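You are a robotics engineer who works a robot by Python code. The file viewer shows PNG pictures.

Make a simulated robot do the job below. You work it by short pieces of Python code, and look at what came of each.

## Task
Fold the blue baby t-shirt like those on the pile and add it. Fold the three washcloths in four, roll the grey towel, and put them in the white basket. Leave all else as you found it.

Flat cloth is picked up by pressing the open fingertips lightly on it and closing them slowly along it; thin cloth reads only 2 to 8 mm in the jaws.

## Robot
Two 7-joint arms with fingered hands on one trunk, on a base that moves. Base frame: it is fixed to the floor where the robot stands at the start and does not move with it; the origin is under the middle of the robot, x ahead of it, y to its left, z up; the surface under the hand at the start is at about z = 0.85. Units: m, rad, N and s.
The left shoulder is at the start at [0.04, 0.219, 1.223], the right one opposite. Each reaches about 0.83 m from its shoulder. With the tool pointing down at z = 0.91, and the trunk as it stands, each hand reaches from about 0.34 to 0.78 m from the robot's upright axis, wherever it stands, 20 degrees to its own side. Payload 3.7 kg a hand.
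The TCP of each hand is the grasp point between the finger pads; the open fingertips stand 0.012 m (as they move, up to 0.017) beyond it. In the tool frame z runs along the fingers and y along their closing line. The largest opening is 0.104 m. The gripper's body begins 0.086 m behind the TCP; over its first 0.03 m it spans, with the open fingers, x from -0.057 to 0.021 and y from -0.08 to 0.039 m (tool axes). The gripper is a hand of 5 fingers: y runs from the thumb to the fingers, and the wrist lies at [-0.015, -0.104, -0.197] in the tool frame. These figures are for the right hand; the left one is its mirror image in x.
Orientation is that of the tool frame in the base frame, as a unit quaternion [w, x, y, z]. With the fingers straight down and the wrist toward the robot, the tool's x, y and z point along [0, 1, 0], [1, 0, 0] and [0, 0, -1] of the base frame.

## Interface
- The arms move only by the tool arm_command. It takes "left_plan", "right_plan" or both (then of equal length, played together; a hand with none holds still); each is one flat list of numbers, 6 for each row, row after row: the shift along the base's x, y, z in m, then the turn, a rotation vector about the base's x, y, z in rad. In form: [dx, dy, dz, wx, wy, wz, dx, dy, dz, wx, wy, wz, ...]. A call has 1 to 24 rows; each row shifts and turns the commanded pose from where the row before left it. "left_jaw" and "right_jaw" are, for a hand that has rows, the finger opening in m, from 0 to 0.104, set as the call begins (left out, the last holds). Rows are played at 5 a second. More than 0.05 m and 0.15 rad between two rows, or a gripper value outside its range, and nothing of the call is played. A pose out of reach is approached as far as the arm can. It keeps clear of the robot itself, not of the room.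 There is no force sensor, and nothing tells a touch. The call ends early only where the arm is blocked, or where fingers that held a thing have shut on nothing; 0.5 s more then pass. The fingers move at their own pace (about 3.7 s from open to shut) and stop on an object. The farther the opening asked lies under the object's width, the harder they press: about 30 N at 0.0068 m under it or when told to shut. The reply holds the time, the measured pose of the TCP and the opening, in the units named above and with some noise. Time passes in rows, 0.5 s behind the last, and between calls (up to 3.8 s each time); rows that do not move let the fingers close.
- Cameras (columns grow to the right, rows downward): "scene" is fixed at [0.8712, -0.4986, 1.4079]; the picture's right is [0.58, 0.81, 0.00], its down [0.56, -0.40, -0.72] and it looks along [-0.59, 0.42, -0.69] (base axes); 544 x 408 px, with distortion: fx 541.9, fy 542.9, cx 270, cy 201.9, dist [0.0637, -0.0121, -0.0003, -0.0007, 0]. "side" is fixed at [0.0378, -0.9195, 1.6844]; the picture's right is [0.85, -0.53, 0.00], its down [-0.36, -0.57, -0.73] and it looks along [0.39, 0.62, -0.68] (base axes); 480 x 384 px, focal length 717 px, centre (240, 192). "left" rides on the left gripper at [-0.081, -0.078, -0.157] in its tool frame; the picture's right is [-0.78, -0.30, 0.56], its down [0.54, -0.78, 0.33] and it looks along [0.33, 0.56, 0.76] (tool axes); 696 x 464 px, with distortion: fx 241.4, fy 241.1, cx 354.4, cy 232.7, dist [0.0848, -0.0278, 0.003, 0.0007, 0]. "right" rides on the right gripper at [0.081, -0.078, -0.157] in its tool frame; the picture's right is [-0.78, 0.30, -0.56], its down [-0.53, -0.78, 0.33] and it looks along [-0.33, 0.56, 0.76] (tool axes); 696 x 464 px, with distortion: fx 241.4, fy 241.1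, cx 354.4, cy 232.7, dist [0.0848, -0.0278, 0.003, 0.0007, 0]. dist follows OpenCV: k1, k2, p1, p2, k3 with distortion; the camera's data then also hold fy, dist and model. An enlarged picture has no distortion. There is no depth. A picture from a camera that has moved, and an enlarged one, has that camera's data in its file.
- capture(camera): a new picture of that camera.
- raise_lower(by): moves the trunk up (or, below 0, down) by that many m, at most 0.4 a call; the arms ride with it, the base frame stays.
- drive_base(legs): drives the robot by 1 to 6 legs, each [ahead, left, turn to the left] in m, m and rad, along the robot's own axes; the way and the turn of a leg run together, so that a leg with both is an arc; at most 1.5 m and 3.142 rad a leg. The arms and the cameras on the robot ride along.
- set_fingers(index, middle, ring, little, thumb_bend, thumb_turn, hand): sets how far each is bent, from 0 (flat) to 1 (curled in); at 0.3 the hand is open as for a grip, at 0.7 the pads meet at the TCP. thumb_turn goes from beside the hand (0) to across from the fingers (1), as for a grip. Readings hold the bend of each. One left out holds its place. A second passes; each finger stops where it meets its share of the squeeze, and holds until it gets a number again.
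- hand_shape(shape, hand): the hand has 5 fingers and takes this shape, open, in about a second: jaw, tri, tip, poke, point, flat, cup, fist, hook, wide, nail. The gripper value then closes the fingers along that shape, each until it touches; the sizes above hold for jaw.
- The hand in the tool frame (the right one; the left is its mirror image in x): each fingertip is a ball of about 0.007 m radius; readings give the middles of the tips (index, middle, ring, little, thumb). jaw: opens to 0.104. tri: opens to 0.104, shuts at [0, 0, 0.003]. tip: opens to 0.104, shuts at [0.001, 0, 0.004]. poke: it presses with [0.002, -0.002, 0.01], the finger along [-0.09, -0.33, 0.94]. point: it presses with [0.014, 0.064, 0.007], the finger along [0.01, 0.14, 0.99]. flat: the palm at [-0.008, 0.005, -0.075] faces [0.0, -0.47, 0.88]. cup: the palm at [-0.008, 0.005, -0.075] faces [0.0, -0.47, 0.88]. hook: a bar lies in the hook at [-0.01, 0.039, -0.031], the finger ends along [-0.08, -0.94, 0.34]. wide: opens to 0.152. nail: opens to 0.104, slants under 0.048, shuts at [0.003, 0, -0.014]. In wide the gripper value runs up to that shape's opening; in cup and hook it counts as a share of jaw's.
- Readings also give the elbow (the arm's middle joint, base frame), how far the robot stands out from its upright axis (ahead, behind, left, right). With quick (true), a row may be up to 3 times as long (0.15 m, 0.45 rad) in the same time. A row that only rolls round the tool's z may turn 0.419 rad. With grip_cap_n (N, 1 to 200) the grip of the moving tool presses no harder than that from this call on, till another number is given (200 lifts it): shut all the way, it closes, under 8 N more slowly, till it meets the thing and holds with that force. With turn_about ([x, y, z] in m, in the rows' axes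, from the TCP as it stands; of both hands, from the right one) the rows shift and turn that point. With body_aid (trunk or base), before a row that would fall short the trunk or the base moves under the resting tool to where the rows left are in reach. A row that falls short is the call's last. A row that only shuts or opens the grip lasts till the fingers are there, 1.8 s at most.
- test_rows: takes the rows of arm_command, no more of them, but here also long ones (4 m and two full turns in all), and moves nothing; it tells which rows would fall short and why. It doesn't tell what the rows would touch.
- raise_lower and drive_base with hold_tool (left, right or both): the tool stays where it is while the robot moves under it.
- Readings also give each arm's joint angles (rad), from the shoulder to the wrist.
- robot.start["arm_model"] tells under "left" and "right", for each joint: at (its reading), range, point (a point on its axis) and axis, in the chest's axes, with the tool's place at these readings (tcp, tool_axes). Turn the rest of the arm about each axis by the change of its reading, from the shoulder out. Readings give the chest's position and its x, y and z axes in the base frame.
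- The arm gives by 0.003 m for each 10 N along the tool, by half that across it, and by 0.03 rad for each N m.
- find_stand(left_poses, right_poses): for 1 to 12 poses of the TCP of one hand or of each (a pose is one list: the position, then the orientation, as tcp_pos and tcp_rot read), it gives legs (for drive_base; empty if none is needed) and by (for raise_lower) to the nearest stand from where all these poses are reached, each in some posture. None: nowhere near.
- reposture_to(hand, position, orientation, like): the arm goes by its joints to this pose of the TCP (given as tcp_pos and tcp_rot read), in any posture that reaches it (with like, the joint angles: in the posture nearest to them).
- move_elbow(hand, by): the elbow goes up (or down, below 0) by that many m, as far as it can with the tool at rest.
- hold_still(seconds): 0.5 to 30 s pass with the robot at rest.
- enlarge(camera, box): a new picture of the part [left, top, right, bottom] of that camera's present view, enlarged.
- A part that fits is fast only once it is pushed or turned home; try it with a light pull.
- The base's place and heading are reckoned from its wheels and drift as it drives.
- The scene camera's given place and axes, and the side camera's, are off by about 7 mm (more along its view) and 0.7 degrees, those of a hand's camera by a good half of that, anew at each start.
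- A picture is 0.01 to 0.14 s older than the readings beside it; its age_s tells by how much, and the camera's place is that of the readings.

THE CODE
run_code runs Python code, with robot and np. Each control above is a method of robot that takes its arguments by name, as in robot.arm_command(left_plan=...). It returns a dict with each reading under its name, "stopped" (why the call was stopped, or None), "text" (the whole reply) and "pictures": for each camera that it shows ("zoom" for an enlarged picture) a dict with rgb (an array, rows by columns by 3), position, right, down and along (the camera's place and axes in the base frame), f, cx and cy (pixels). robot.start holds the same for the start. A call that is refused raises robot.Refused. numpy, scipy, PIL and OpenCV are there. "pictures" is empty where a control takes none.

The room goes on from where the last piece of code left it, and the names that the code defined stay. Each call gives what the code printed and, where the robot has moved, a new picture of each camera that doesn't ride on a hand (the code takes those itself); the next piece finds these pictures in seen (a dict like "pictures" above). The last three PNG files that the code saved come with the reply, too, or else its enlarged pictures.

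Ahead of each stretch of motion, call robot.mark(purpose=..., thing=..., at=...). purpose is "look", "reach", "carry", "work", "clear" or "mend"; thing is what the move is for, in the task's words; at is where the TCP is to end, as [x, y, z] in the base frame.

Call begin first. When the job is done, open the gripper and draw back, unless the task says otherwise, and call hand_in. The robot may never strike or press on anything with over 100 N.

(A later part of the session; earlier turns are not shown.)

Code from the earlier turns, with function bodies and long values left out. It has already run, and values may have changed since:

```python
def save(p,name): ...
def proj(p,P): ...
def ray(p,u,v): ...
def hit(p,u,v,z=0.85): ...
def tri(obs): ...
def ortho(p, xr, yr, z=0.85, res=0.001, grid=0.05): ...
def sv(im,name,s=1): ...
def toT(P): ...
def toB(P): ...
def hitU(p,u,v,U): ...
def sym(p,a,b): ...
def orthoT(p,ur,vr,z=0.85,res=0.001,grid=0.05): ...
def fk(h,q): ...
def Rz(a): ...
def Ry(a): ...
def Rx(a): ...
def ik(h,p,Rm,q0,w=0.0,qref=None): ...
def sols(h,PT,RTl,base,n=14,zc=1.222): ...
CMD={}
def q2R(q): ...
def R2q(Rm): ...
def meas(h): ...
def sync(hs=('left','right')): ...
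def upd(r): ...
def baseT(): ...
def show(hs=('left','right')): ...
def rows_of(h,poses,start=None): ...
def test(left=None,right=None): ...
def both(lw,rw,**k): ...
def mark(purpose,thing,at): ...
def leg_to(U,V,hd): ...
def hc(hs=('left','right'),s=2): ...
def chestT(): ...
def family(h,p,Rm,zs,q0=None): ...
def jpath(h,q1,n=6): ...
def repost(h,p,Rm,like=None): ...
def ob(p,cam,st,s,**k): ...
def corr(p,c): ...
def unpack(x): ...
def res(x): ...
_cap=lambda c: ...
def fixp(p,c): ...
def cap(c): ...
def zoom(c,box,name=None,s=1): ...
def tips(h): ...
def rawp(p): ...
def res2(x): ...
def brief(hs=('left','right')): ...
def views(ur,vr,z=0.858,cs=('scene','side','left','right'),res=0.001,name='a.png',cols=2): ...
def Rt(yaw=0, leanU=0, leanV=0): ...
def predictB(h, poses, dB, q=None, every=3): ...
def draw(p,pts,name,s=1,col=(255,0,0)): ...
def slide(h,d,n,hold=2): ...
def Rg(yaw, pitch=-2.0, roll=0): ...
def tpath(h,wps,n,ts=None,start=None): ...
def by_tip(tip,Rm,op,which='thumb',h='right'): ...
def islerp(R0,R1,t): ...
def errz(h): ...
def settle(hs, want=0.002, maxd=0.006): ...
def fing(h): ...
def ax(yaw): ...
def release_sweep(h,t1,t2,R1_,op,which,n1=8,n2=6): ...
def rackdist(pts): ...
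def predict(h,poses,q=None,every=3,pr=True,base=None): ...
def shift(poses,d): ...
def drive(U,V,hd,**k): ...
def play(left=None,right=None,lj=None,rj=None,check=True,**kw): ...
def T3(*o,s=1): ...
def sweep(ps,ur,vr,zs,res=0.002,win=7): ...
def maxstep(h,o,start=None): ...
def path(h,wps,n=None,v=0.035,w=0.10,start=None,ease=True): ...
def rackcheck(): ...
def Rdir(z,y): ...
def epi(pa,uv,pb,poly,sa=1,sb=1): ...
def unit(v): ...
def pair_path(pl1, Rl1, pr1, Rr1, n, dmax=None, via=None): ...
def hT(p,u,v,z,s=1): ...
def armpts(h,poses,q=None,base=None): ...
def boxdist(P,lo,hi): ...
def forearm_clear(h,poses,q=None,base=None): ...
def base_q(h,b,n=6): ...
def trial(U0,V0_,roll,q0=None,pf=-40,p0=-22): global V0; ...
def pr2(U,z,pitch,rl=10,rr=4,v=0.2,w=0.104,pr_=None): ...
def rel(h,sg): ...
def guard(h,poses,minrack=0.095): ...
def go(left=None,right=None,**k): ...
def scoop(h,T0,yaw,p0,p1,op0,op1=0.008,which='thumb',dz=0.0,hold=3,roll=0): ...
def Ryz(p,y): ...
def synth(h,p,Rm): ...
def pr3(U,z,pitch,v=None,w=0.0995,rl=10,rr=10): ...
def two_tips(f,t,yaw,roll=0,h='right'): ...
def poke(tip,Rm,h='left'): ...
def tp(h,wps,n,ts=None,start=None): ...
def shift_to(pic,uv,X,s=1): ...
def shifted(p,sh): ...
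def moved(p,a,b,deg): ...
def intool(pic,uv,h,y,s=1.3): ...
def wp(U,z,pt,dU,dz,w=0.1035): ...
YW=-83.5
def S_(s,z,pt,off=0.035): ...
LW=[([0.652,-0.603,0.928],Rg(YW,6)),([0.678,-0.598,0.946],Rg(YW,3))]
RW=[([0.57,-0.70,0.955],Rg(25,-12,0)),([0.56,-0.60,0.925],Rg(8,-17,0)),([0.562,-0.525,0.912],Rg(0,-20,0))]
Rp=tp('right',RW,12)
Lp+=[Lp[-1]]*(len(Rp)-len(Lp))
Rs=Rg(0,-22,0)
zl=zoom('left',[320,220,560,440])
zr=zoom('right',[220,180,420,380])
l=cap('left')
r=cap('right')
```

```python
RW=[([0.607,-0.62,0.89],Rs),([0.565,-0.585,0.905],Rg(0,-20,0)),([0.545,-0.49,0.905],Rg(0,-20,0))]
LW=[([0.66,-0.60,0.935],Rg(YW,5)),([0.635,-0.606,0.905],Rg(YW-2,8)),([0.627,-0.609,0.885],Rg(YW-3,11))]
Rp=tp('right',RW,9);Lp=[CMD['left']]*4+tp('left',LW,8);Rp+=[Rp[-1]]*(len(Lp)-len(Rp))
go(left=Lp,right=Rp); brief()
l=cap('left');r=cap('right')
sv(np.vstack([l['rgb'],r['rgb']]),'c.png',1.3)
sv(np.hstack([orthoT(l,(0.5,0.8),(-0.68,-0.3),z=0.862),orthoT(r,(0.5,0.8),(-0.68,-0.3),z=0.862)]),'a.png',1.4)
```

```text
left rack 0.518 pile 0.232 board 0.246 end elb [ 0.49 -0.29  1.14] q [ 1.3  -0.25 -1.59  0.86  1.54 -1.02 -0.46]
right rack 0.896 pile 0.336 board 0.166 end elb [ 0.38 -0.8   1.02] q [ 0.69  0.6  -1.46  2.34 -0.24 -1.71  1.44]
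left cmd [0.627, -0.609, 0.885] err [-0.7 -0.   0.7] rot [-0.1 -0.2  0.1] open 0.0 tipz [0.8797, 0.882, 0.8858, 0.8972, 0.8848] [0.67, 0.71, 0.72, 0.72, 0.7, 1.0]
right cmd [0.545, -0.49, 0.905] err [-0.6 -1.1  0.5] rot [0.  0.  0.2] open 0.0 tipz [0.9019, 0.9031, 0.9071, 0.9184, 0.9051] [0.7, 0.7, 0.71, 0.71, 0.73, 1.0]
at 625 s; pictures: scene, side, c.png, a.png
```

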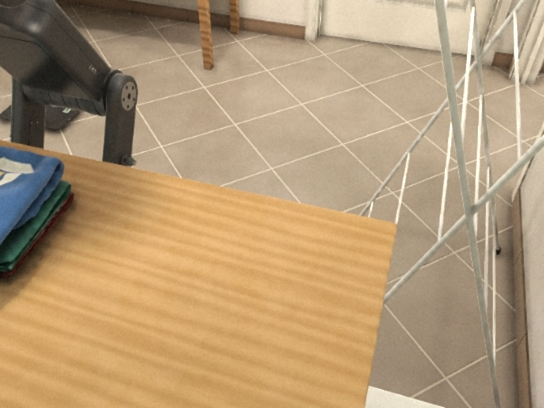

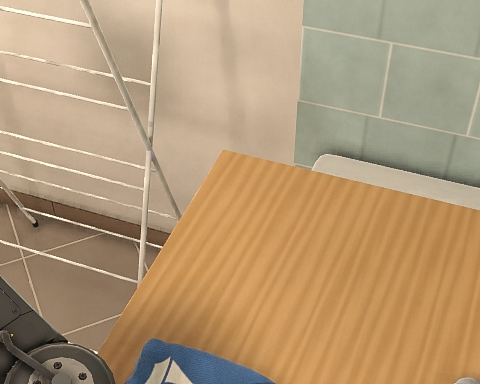

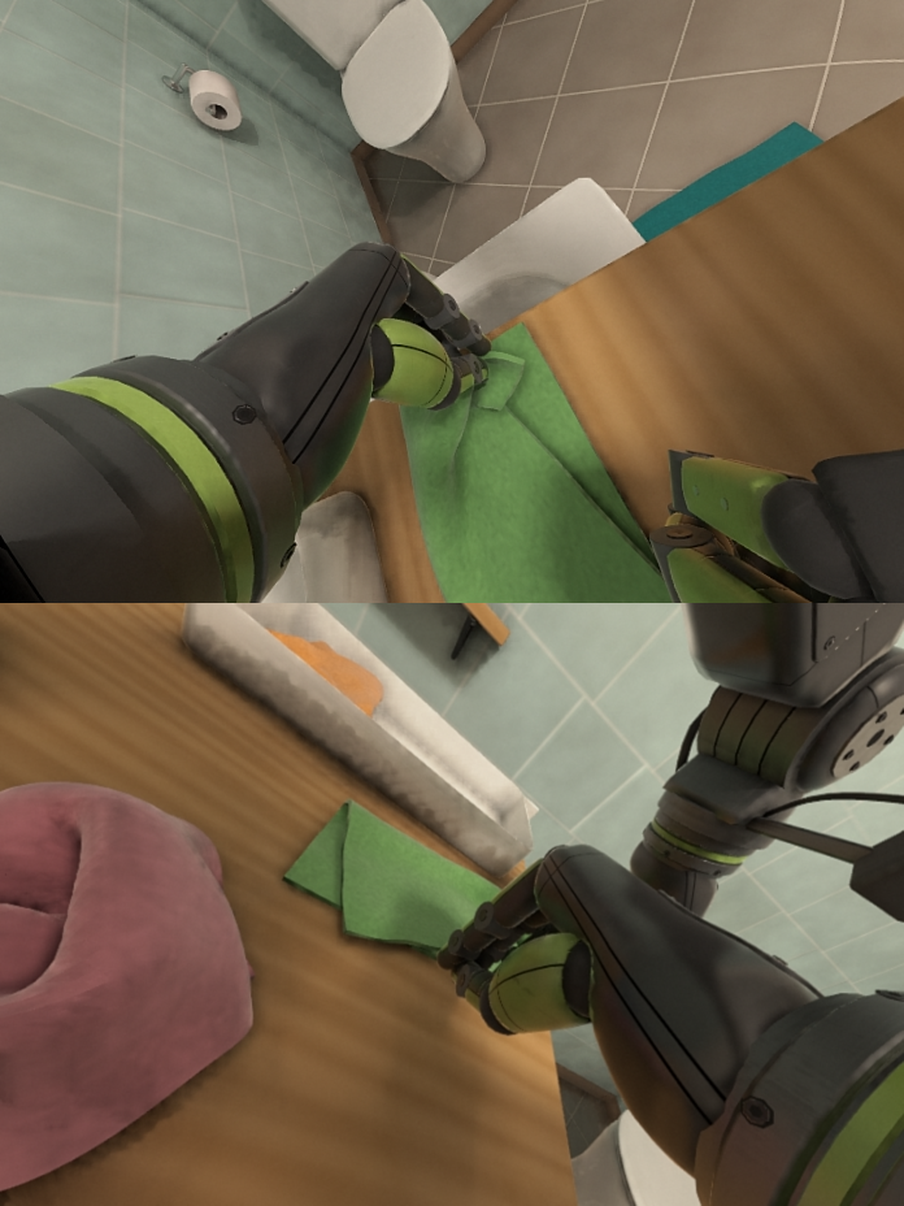

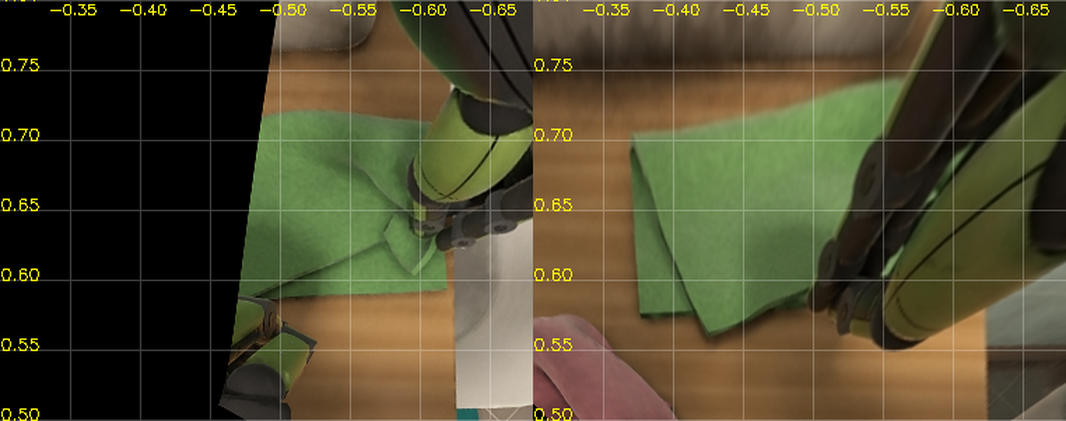

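```python
zr=zoom('right',[200,130,360,290],'zr.png',1.3)
upd(robot.hand_shape(shape='poke',hand='right'))
Rk=Rg(0,-20,0)
pk,_=poke([0.567,-0.434,0.875],Rk,'right')
mark('mend','green washcloth',pk)
go(right=tp('right',[(pk+[-0.003,-0.015,0.014],Rk),(pk,Rk)],5)); brief(['right'])
r=cap('right');zr2=zoom('right',[260,200,420,360]);draw(zr2,[tips('right')[0]*[1,1,0]+[0,0,0.861]],'zr2.png',1.3)
sv(orthoT(r,(0.5,0.7),(-0.55,-0.33),z=0.861,res=0.0004,grid=0.02),'a.png',1.2);print(tips('right')[0])
```

```text
right rack 0.859 pile 0.276 board 0.161 end elb [ 0.4  -0.74  1.  ] q [ 0.72  0.42 -1.48  2.14 -0.25 -1.7   1.46]
right cmd [0.5655, -0.436, 0.8851] err [-0.5 -1.8  0.8] rot [0.  0.  0.1] open 0.0 tipz [0.8831, 0.9281, 0.9352, 0.9416, 0.9237] [0.71, 0.93, 0.95, 0.96, 1.0, 1.0]
[ 0.566 -0.436  0.883]
at 628 s; pictures: scene, side, zr.png, zr2.png, a.png
```

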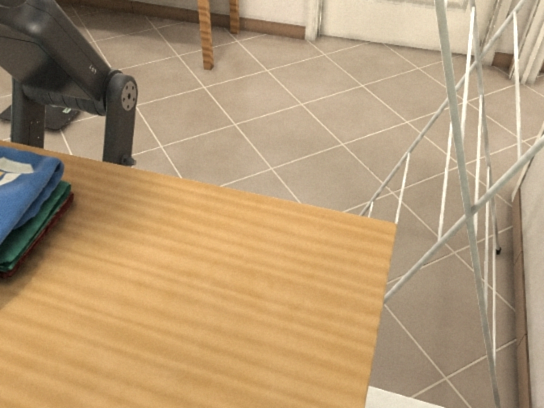

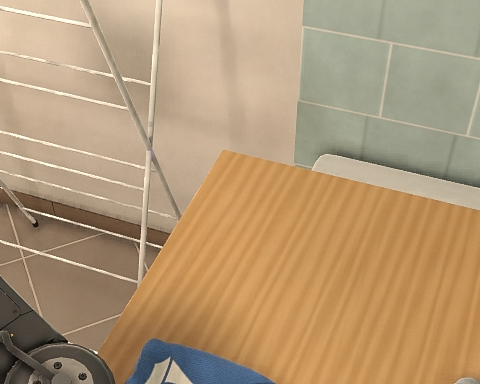

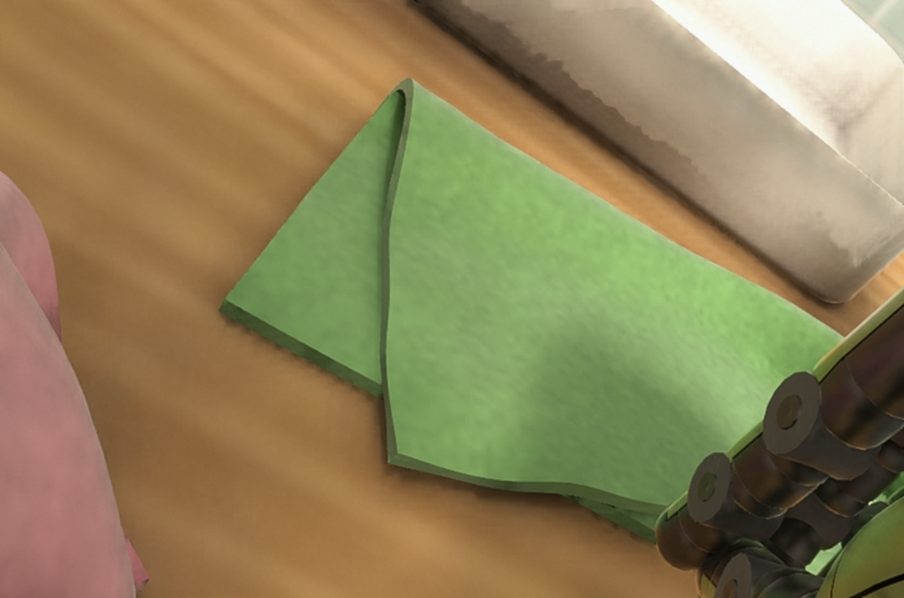

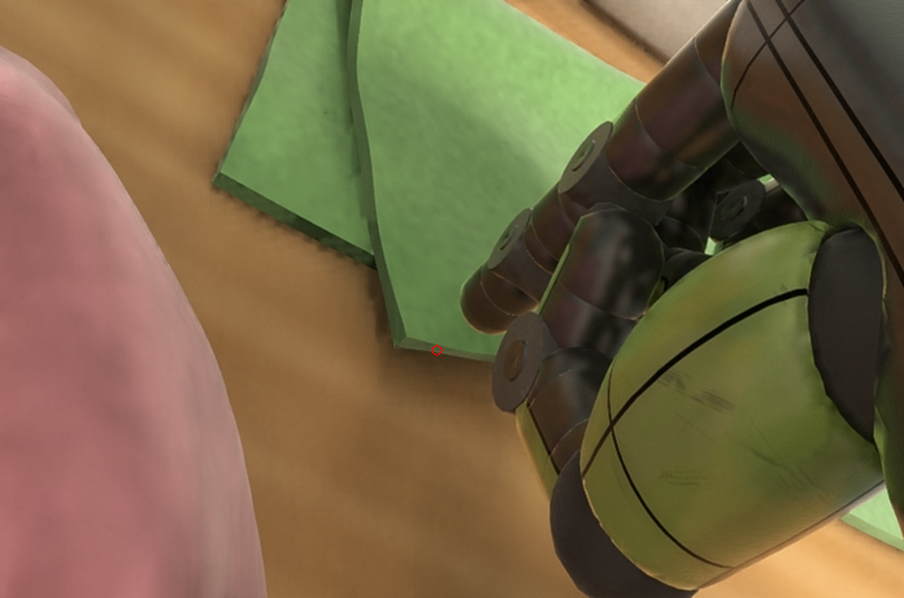

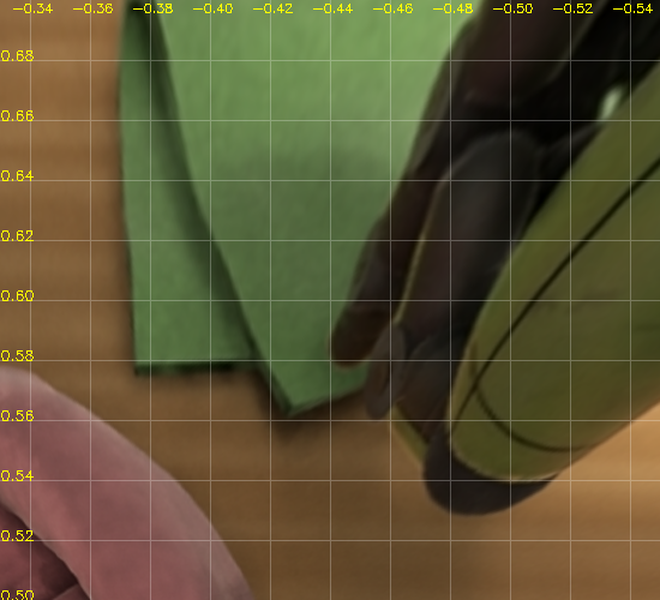

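```python
pk,_=poke([0.5715,-0.431,0.858],Rk,'right')
play(right=tp('right',[(pk+[0,0,0.007],Rk),(pk,Rk)],4),left=path('left',[([0.627,-0.607,0.90],Rg(YW-3,9))],n=4)); brief(['right'])
play(right=slide('right',[-0.001,0.052,0],7,0)); brief()
l=cap('left');r=cap('right')
sv(np.vstack([l['rgb'],r['rgb']]),'c.png',1.3)
sv(np.hstack([orthoT(l,(0.5,0.8),(-0.68,-0.3),z=0.862),orthoT(r,(0.5,0.8),(-0.68,-0.3),z=0.862)]),'a.png',1.4)
```

```text
right cmd [0.57, -0.433, 0.8681] err [-0.1 -1.8  0. ] rot [0.  0.  0.1] open 0.0 tipz [0.8653, 0.9103, 0.9174, 0.9238, 0.9059] [0.71, 0.93, 0.95, 0.96, 1.0, 1.0]
left cmd [0.627, -0.607, 0.9] err [-0.7 -0.1  1. ] rot [-0.1 -0.1  0.1] open 0.0 tipz [0.8952, 0.8972, 0.901, 0.9126, 0.8998] [0.68, 0.71, 0.72, 0.72, 0.7, 1.0]
right cmd [0.569, -0.381, 0.8681] err [-0.5 -2.   0.6] rot [0.  0.  0.1] open 0.0 tipz [0.8659, 0.9109, 0.918, 0.9244, 0.9065] [0.71, 0.93, 0.95, 0.96, 1.0, 1.0]
at 631 s; pictures: scene, side, c.png, a.png
```

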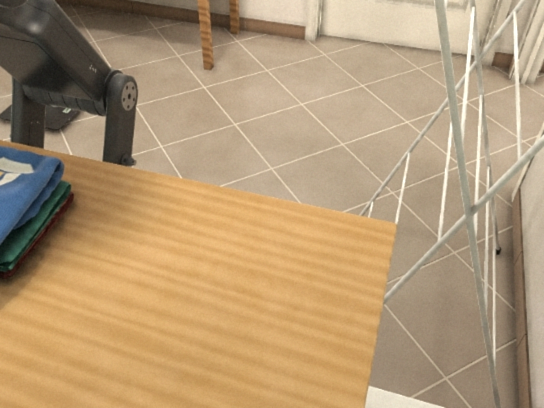

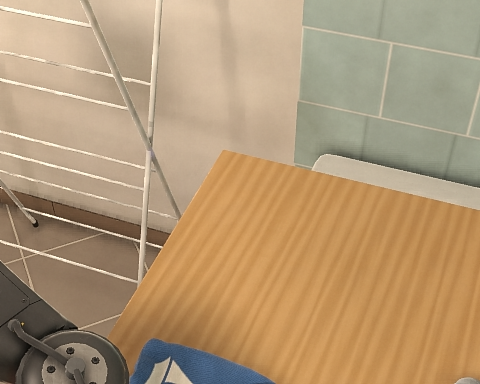

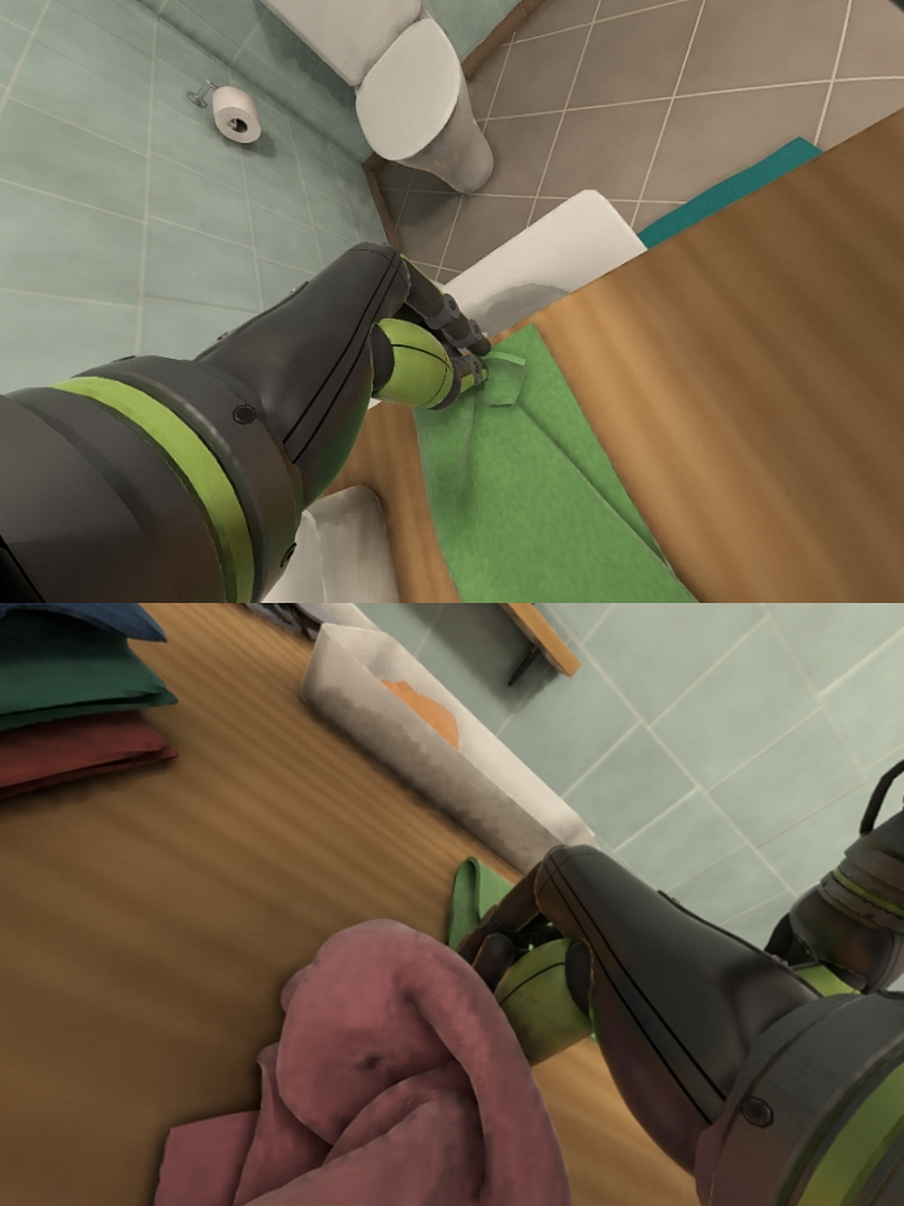

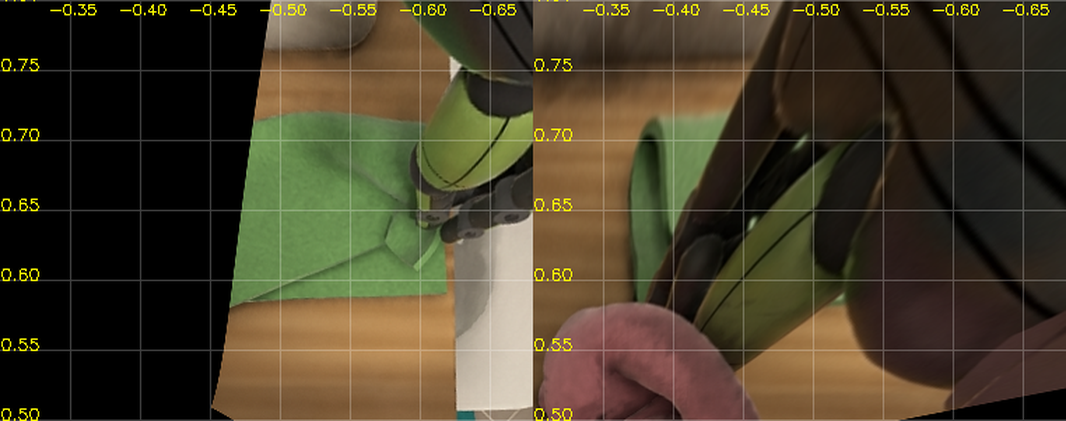

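```python
zl=zoom('left',[310,230,530,464],'zl.png',1.5)
a=zoom('left',[340,240,440,340],'zr.png',1.3)
```

```text
at 631 s; pictures: zl.png, zr.png
```

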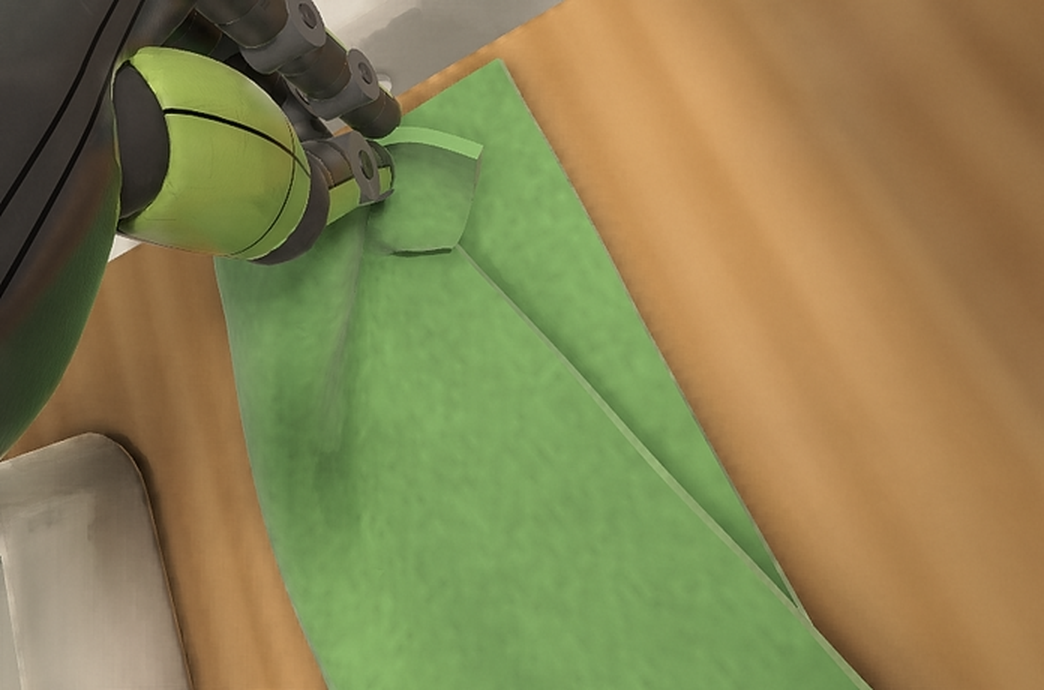

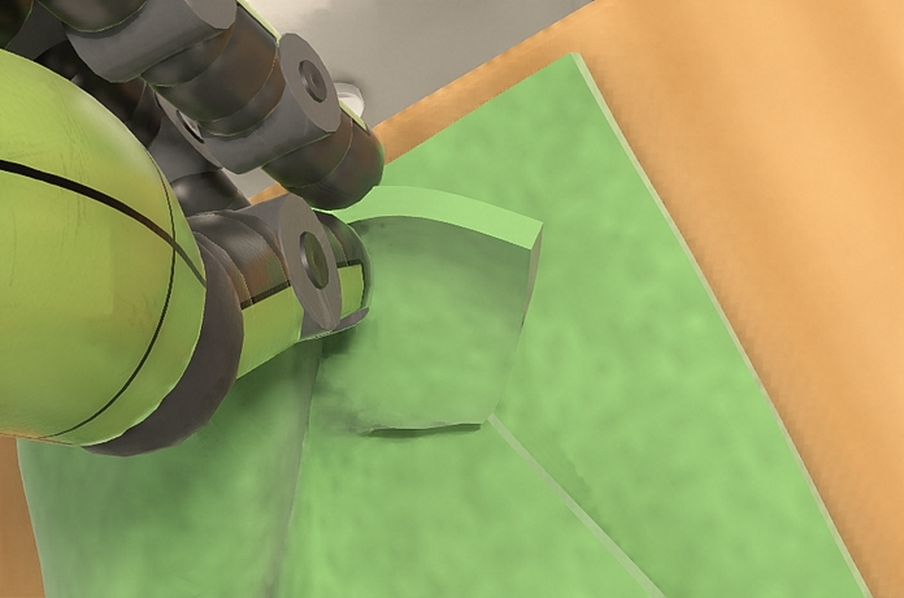

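```python
play(left=tp('left',[([0.617,-0.618,0.897],Rg(YW,10)),([0.611,-0.625,0.884],Rg(YW+2,14))],5)); brief()
l=cap('left');zl=zoom('left',[310,230,530,464],'zl.png',1.5)
sv(orthoT(l,(0.5,0.8),(-0.68,-0.42),z=0.862),'a.png',1.6)
```

```text
left cmd [0.611, -0.625, 0.884] err [-0.7 -0.4  0.9] rot [-0.1  0.2 -0.3] open 0.0 tipz [0.8788, 0.8811, 0.8848, 0.8959, 0.8844] [0.68, 0.71, 0.72, 0.72, 0.7, 1.0]
right cmd [0.569, -0.381, 0.8681] err [-0.4 -2.1  0.7] rot [0.  0.  0.1] open 0.0 tipz [0.866, 0.911, 0.9181, 0.9245, 0.9066] [0.71, 0.93, 0.95, 0.96, 1.0, 1.0]
at 633 s; pictures: scene, side, zl.png, a.png
```

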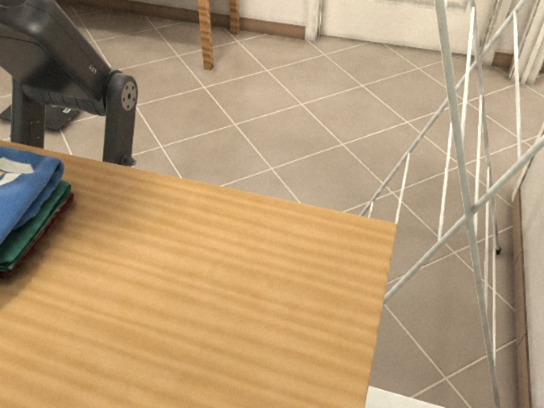

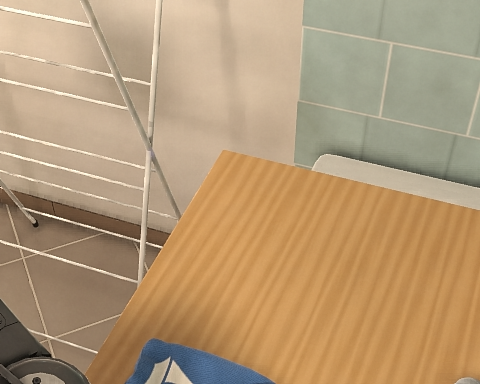

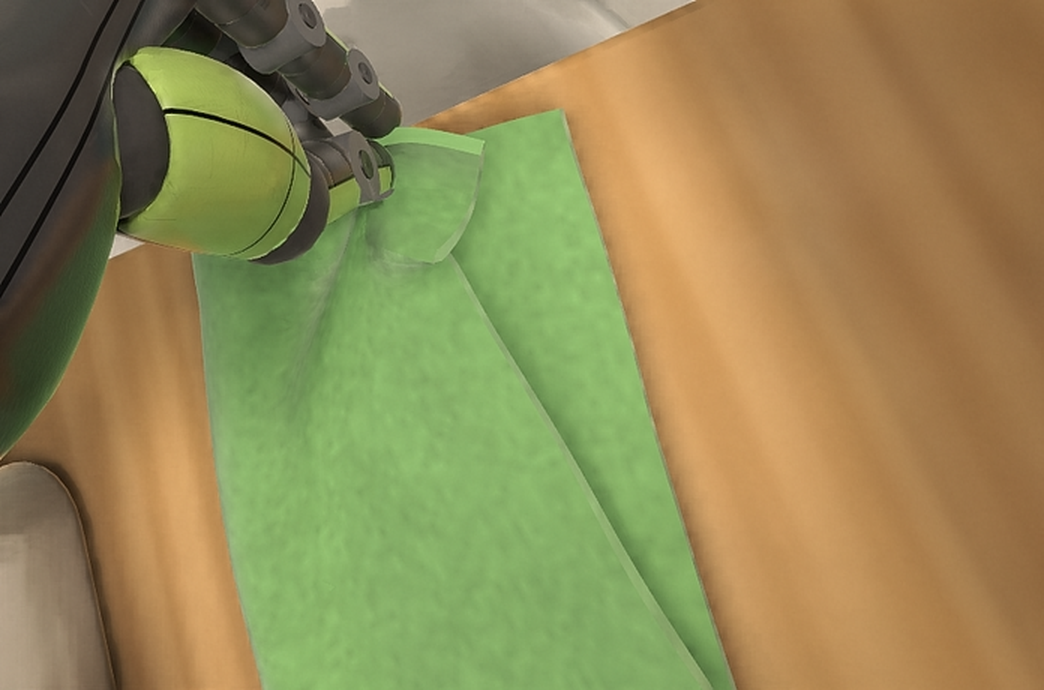

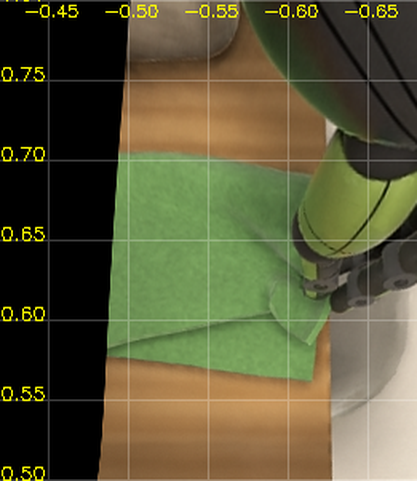

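```python
p,Rm=CMD['left']
Lp=tp('left',[(p+[0,-0.004,0.001],Rm),(p+[0,-0.010,0.006],Rg(YW,14)),(p+[0.002,-0.004,0.03],Rg(YW-3,12))],7)
pr_,Rr_=CMD['right']
Rp=tp('right',[(pr_+[0,0,0.012],Rr_),(pr_+[-0.005,-0.04,0.03],Rr_),(pr_+[-0.02,-0.10,0.045],Rr_)],7)
go(left=Lp,right=Rp,lj=0.04); brief()
l=cap('left');r=cap('right')
sv(np.vstack([l['rgb'],r['rgb']]),'c.png',1.3)
sv(np.hstack([orthoT(l,(0.5,0.8),(-0.68,-0.3),z=0.862),orthoT(r,(0.5,0.8),(-0.68,-0.3),z=0.862)]),'a.png',1.4)
```

```text
left rack 0.517 pile 0.245 board 0.248 end elb [ 0.49 -0.31  1.16] q [ 1.34 -0.3  -1.56  0.86  1.51 -1.08 -0.39]
right rack 0.814 pile 0.220 board 0.140 end elb [ 0.39 -0.79  1.01] q [ 0.71  0.57 -1.44  2.33 -0.22 -1.74  1.43]
left cmd [0.613, -0.629, 0.914] err [-0.9 -0.5  1.1] rot [-0.2 -0.2  0. ] open 0.0402 tipz [0.9051, 0.9049, 0.9095, 0.921, 0.9173] [0.55, 0.54, 0.55, 0.55, 0.55, 1.0]
right cmd [0.549, -0.481, 0.9131] err [ 0.1 -2.2  0.7] rot [0.  0.  0.2] open 0.0 tipz [0.911, 0.956, 0.9631, 0.9695, 0.9516] [0.71, 0.93, 0.95, 0.96, 1.0, 1.0]
at 635 s; pictures: scene, side, c.png, a.png
```

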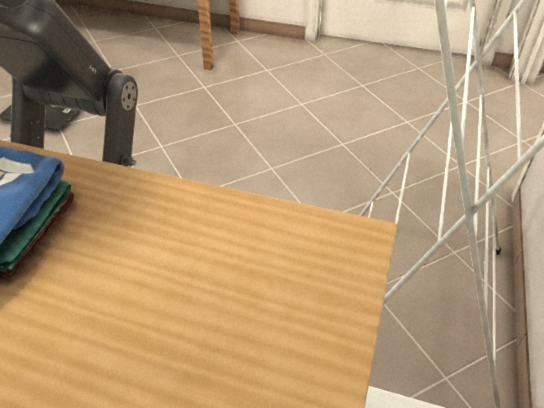

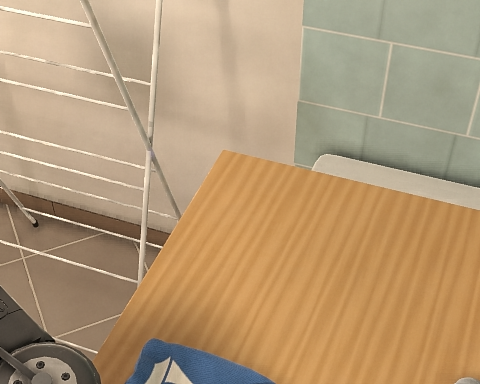

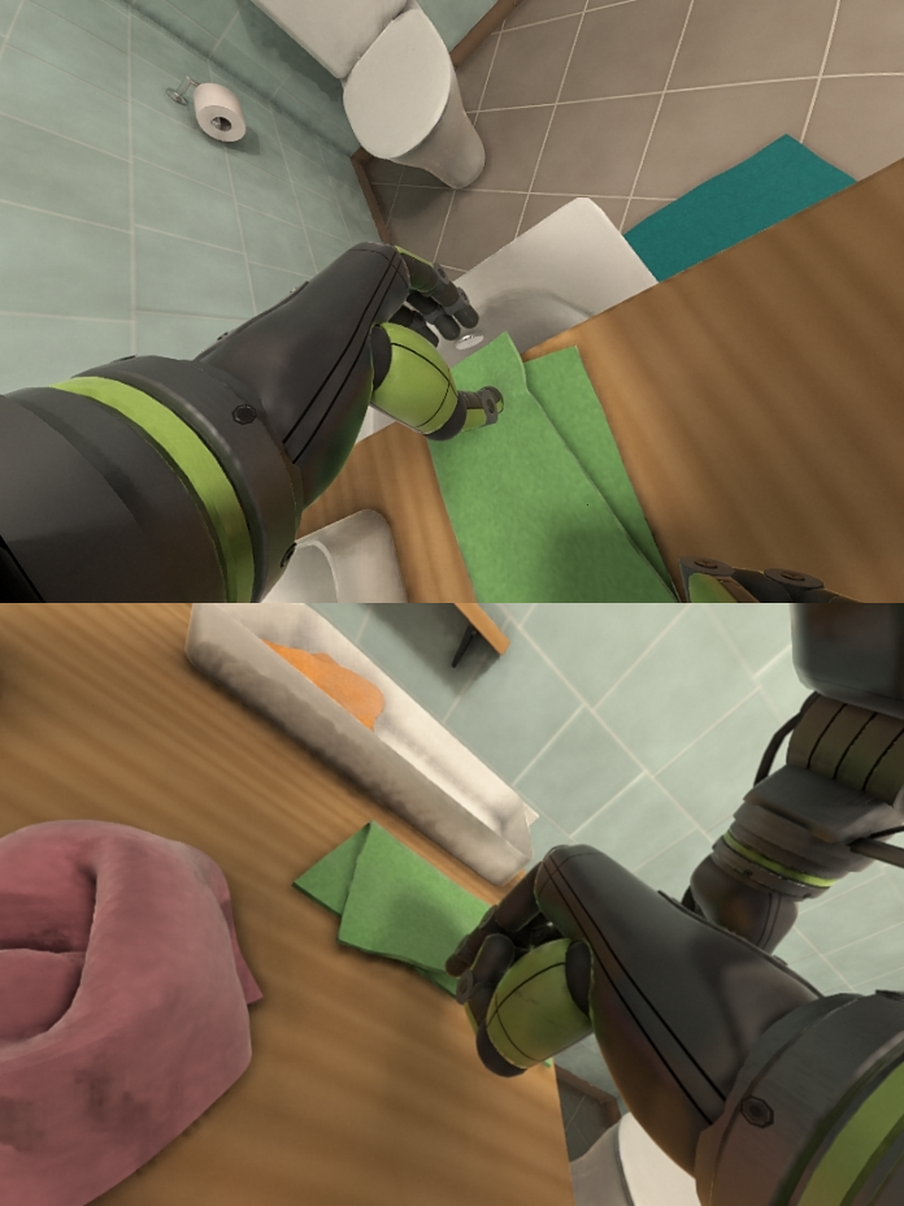

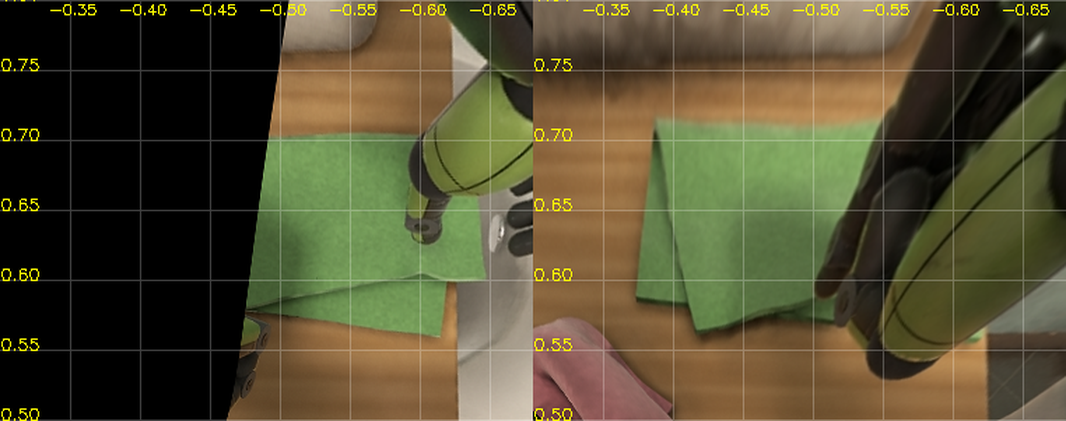

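```python
upd(robot.hand_shape(shape='jaw',hand='right'))
RLg=Rdir([0.05,-0.92,-0.38],[1,0,0])
Rc=Rg(20,-38,0)
pre=by_tip([0.585,-0.658,0.862],Rc,0.034,'thumb','right')
LW=[([0.63,-0.58,0.99],Rg(-75,0,-5)),([0.65,-0.44,1.03],Rg(-40,-5,-30)),([0.65,-0.33,1.03],RLg)]
RW=[([0.55,-0.52,0.92],Rg(2,-21,0)),([0.57,-0.63,0.915],Rg(14,-30,0)),pre]
Lp=tp('left',LW,20);Rp=[CMD['right']]*6+tp('right',RW,len(Lp)-6);print(len(Lp),len(Rp))
guard('left',Lp);guard('right',Rp);print(test(left=Lp[:24],right=Rp[:24]))
```

```text
22 22
left rack 0.369 pile 0.161 board 0.236 end elb [0.33 0.06 1.1 ] q [ 0.75  1.01 -1.02  2.    1.03 -0.3   1.42]
right rack 0.886 pile 0.330 board 0.162 end elb [ 0.27 -0.93  1.13] q [ 0.55  1.28 -1.4   2.07 -1.01 -0.64  2.12]
every row is in reach
at 638 s; pictures: scene, side
```

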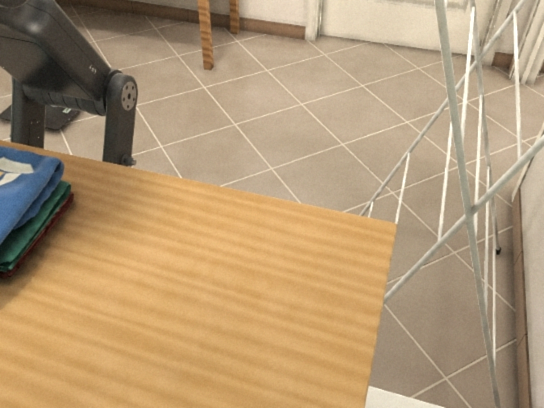

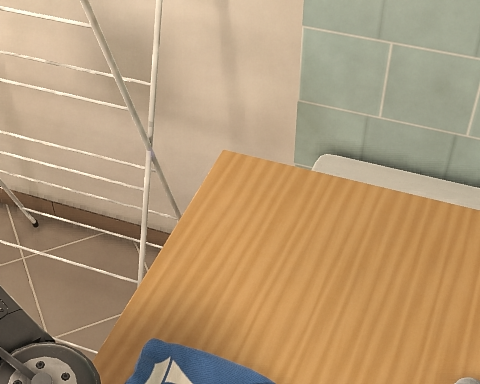

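```python
mark('mend','green washcloth',[0.622,-0.637,0.868])
play(left=Lp,right=Rp,rj=0.034,lj=0.036); brief()
l=cap('left');r=cap('right');zr=zoom('right',[270,210,420,350],'zr.png',1.3)
sv(np.hstack([orthoT(l,(0.5,0.8),(-0.7,-0.45),z=0.86),orthoT(r,(0.5,0.8),(-0.7,-0.45),z=0.86)]),'a.png',1.8)
```

```text
left cmd [0.65, -0.33, 1.03] err [-1.7 -0.2  0.3] rot [ 0.2 -0.1  0.1] open 0.0369 tipz [1.0354, 1.0187, 1.0054, 0.996, 1.028] [0.56, 0.56, 0.57, 0.56, 0.55, 1.0]
right cmd [0.6014, -0.652, 0.8794] err [ 0.3 -1.5  0.2] rot [ 0.2 -0.   0.3] open 0.0336 tipz [0.8914, 0.8913, 0.895, 0.906, 0.8619] [0.57, 0.57, 0.57, 0.57, 0.57, 1.0]
at 644 s; pictures: scene, side, zr.png, a.png
```

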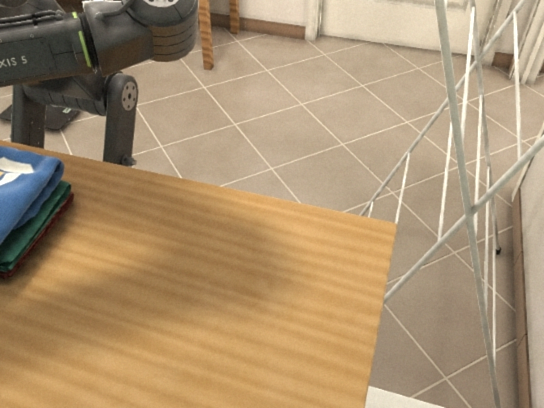

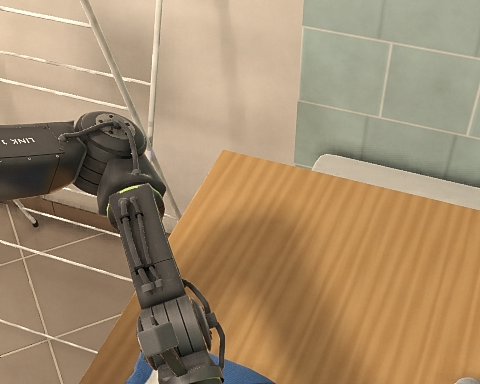

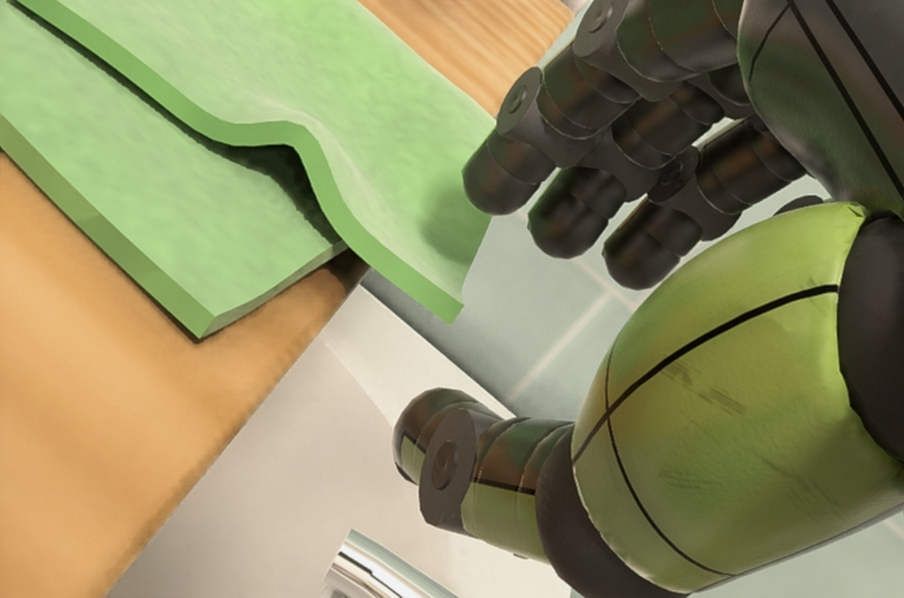

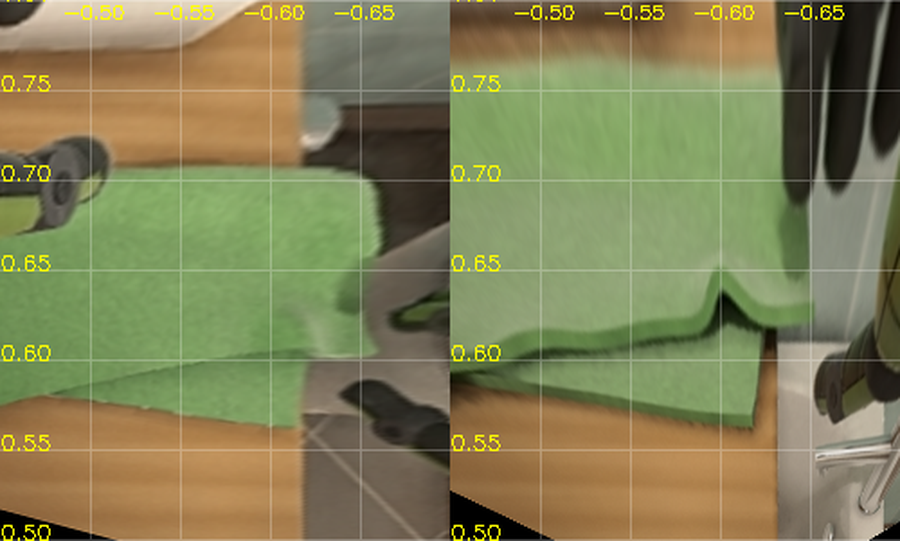

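```python
T0=np.array([0.617,-0.640,0.851])
play(right=tp('right',[by_tip([0.598,-0.648,0.851],Rc,0.034,'thumb','right'),by_tip(T0,Rc,0.034,'thumb','right')],5)); 
zr=zoom('right',[270,210,420,350]);brief(['right'])
play(right=scoop('right',T0,20,-38,-36,0.034,0.006,dz=0.018,hold=2),rj=0.0); brief(['right'])
zr2=zoom('right',[270,210,420,350]);zl=zoom('left',[330,230,480,380])
sv(np.vstack([zr['rgb'],zr2['rgb']]),'c.png',1.2)
```

```text
right cmd [0.6334, -0.634, 0.8684] err [ 0.7 -2.   0.4] rot [0.2 0.1 0.3] open 0.0336 tipz [0.8806, 0.8805, 0.8842, 0.8951, 0.8511] [0.57, 0.57, 0.57, 0.57, 0.57, 1.0]
right cmd [0.6233, -0.6377, 0.8776] err [ 0.4 -1.7  0.4] rot [ 0.  -0.3  0.3] open 0.0 tipz [0.8764, 0.8764, 0.8782, 0.8892, 0.868] [0.69, 0.7, 0.72, 0.72, 0.7, 1.0]
at 647 s; pictures: scene, side, c.png
```

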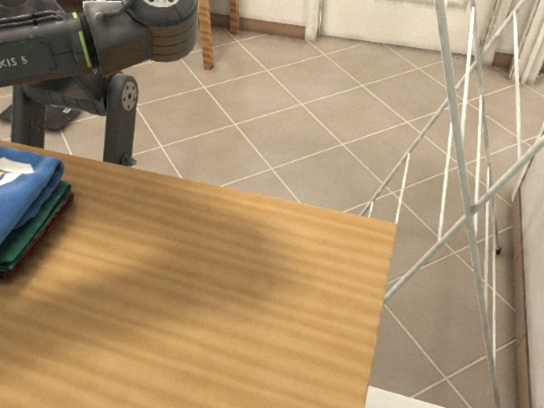

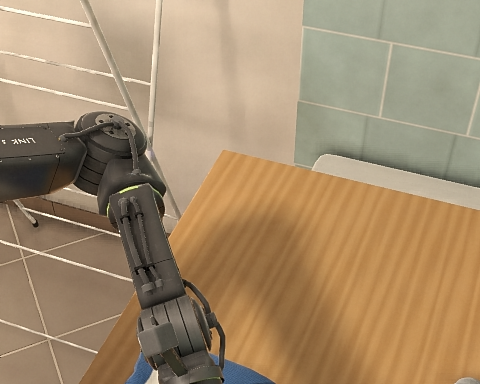

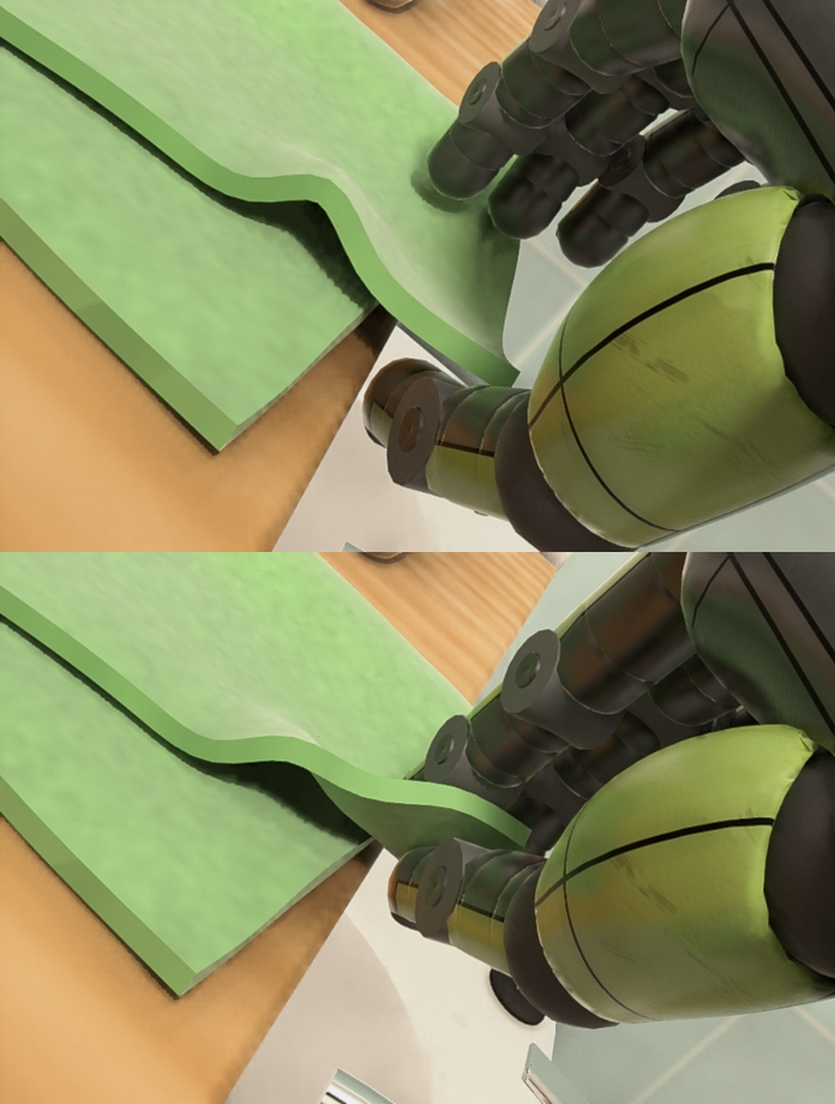

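```python
RRh=Rg(0,-5,-15)
go(right=tp('right',[([0.625,-0.615,0.95],Rg(14,-28,-3)),([0.635,-0.565,1.08],Rg(5,-14,-10)),([0.645,-0.535,1.19],RRh),([0.645,-0.535,1.17],RRh)],15,ts=[1,2,3.2,3.7])); brief(['right'])
l=cap('left');r=cap('right')
sv(l['rgb'],'l.png',1.5); sv(r['rgb'],'r.png',1.5)
```

```text
right rack 0.847 pile 0.472 board 0.161 end elb [ 0.49 -0.77  1.26] q [ 1.66  0.52 -1.23  1.97  0.98 -1.96  1.12]
right cmd [0.645, -0.535, 1.17] err [ 0.2 -1.3 -0. ] rot [ 0.  -0.1  0. ] open 0.0 tipz [1.1644, 1.1686, 1.1773, 1.1929, 1.1652] [0.7, 0.7, 0.72, 0.72, 0.7, 1.0]
at 651 s; pictures: scene, side, l.png, r.png
```

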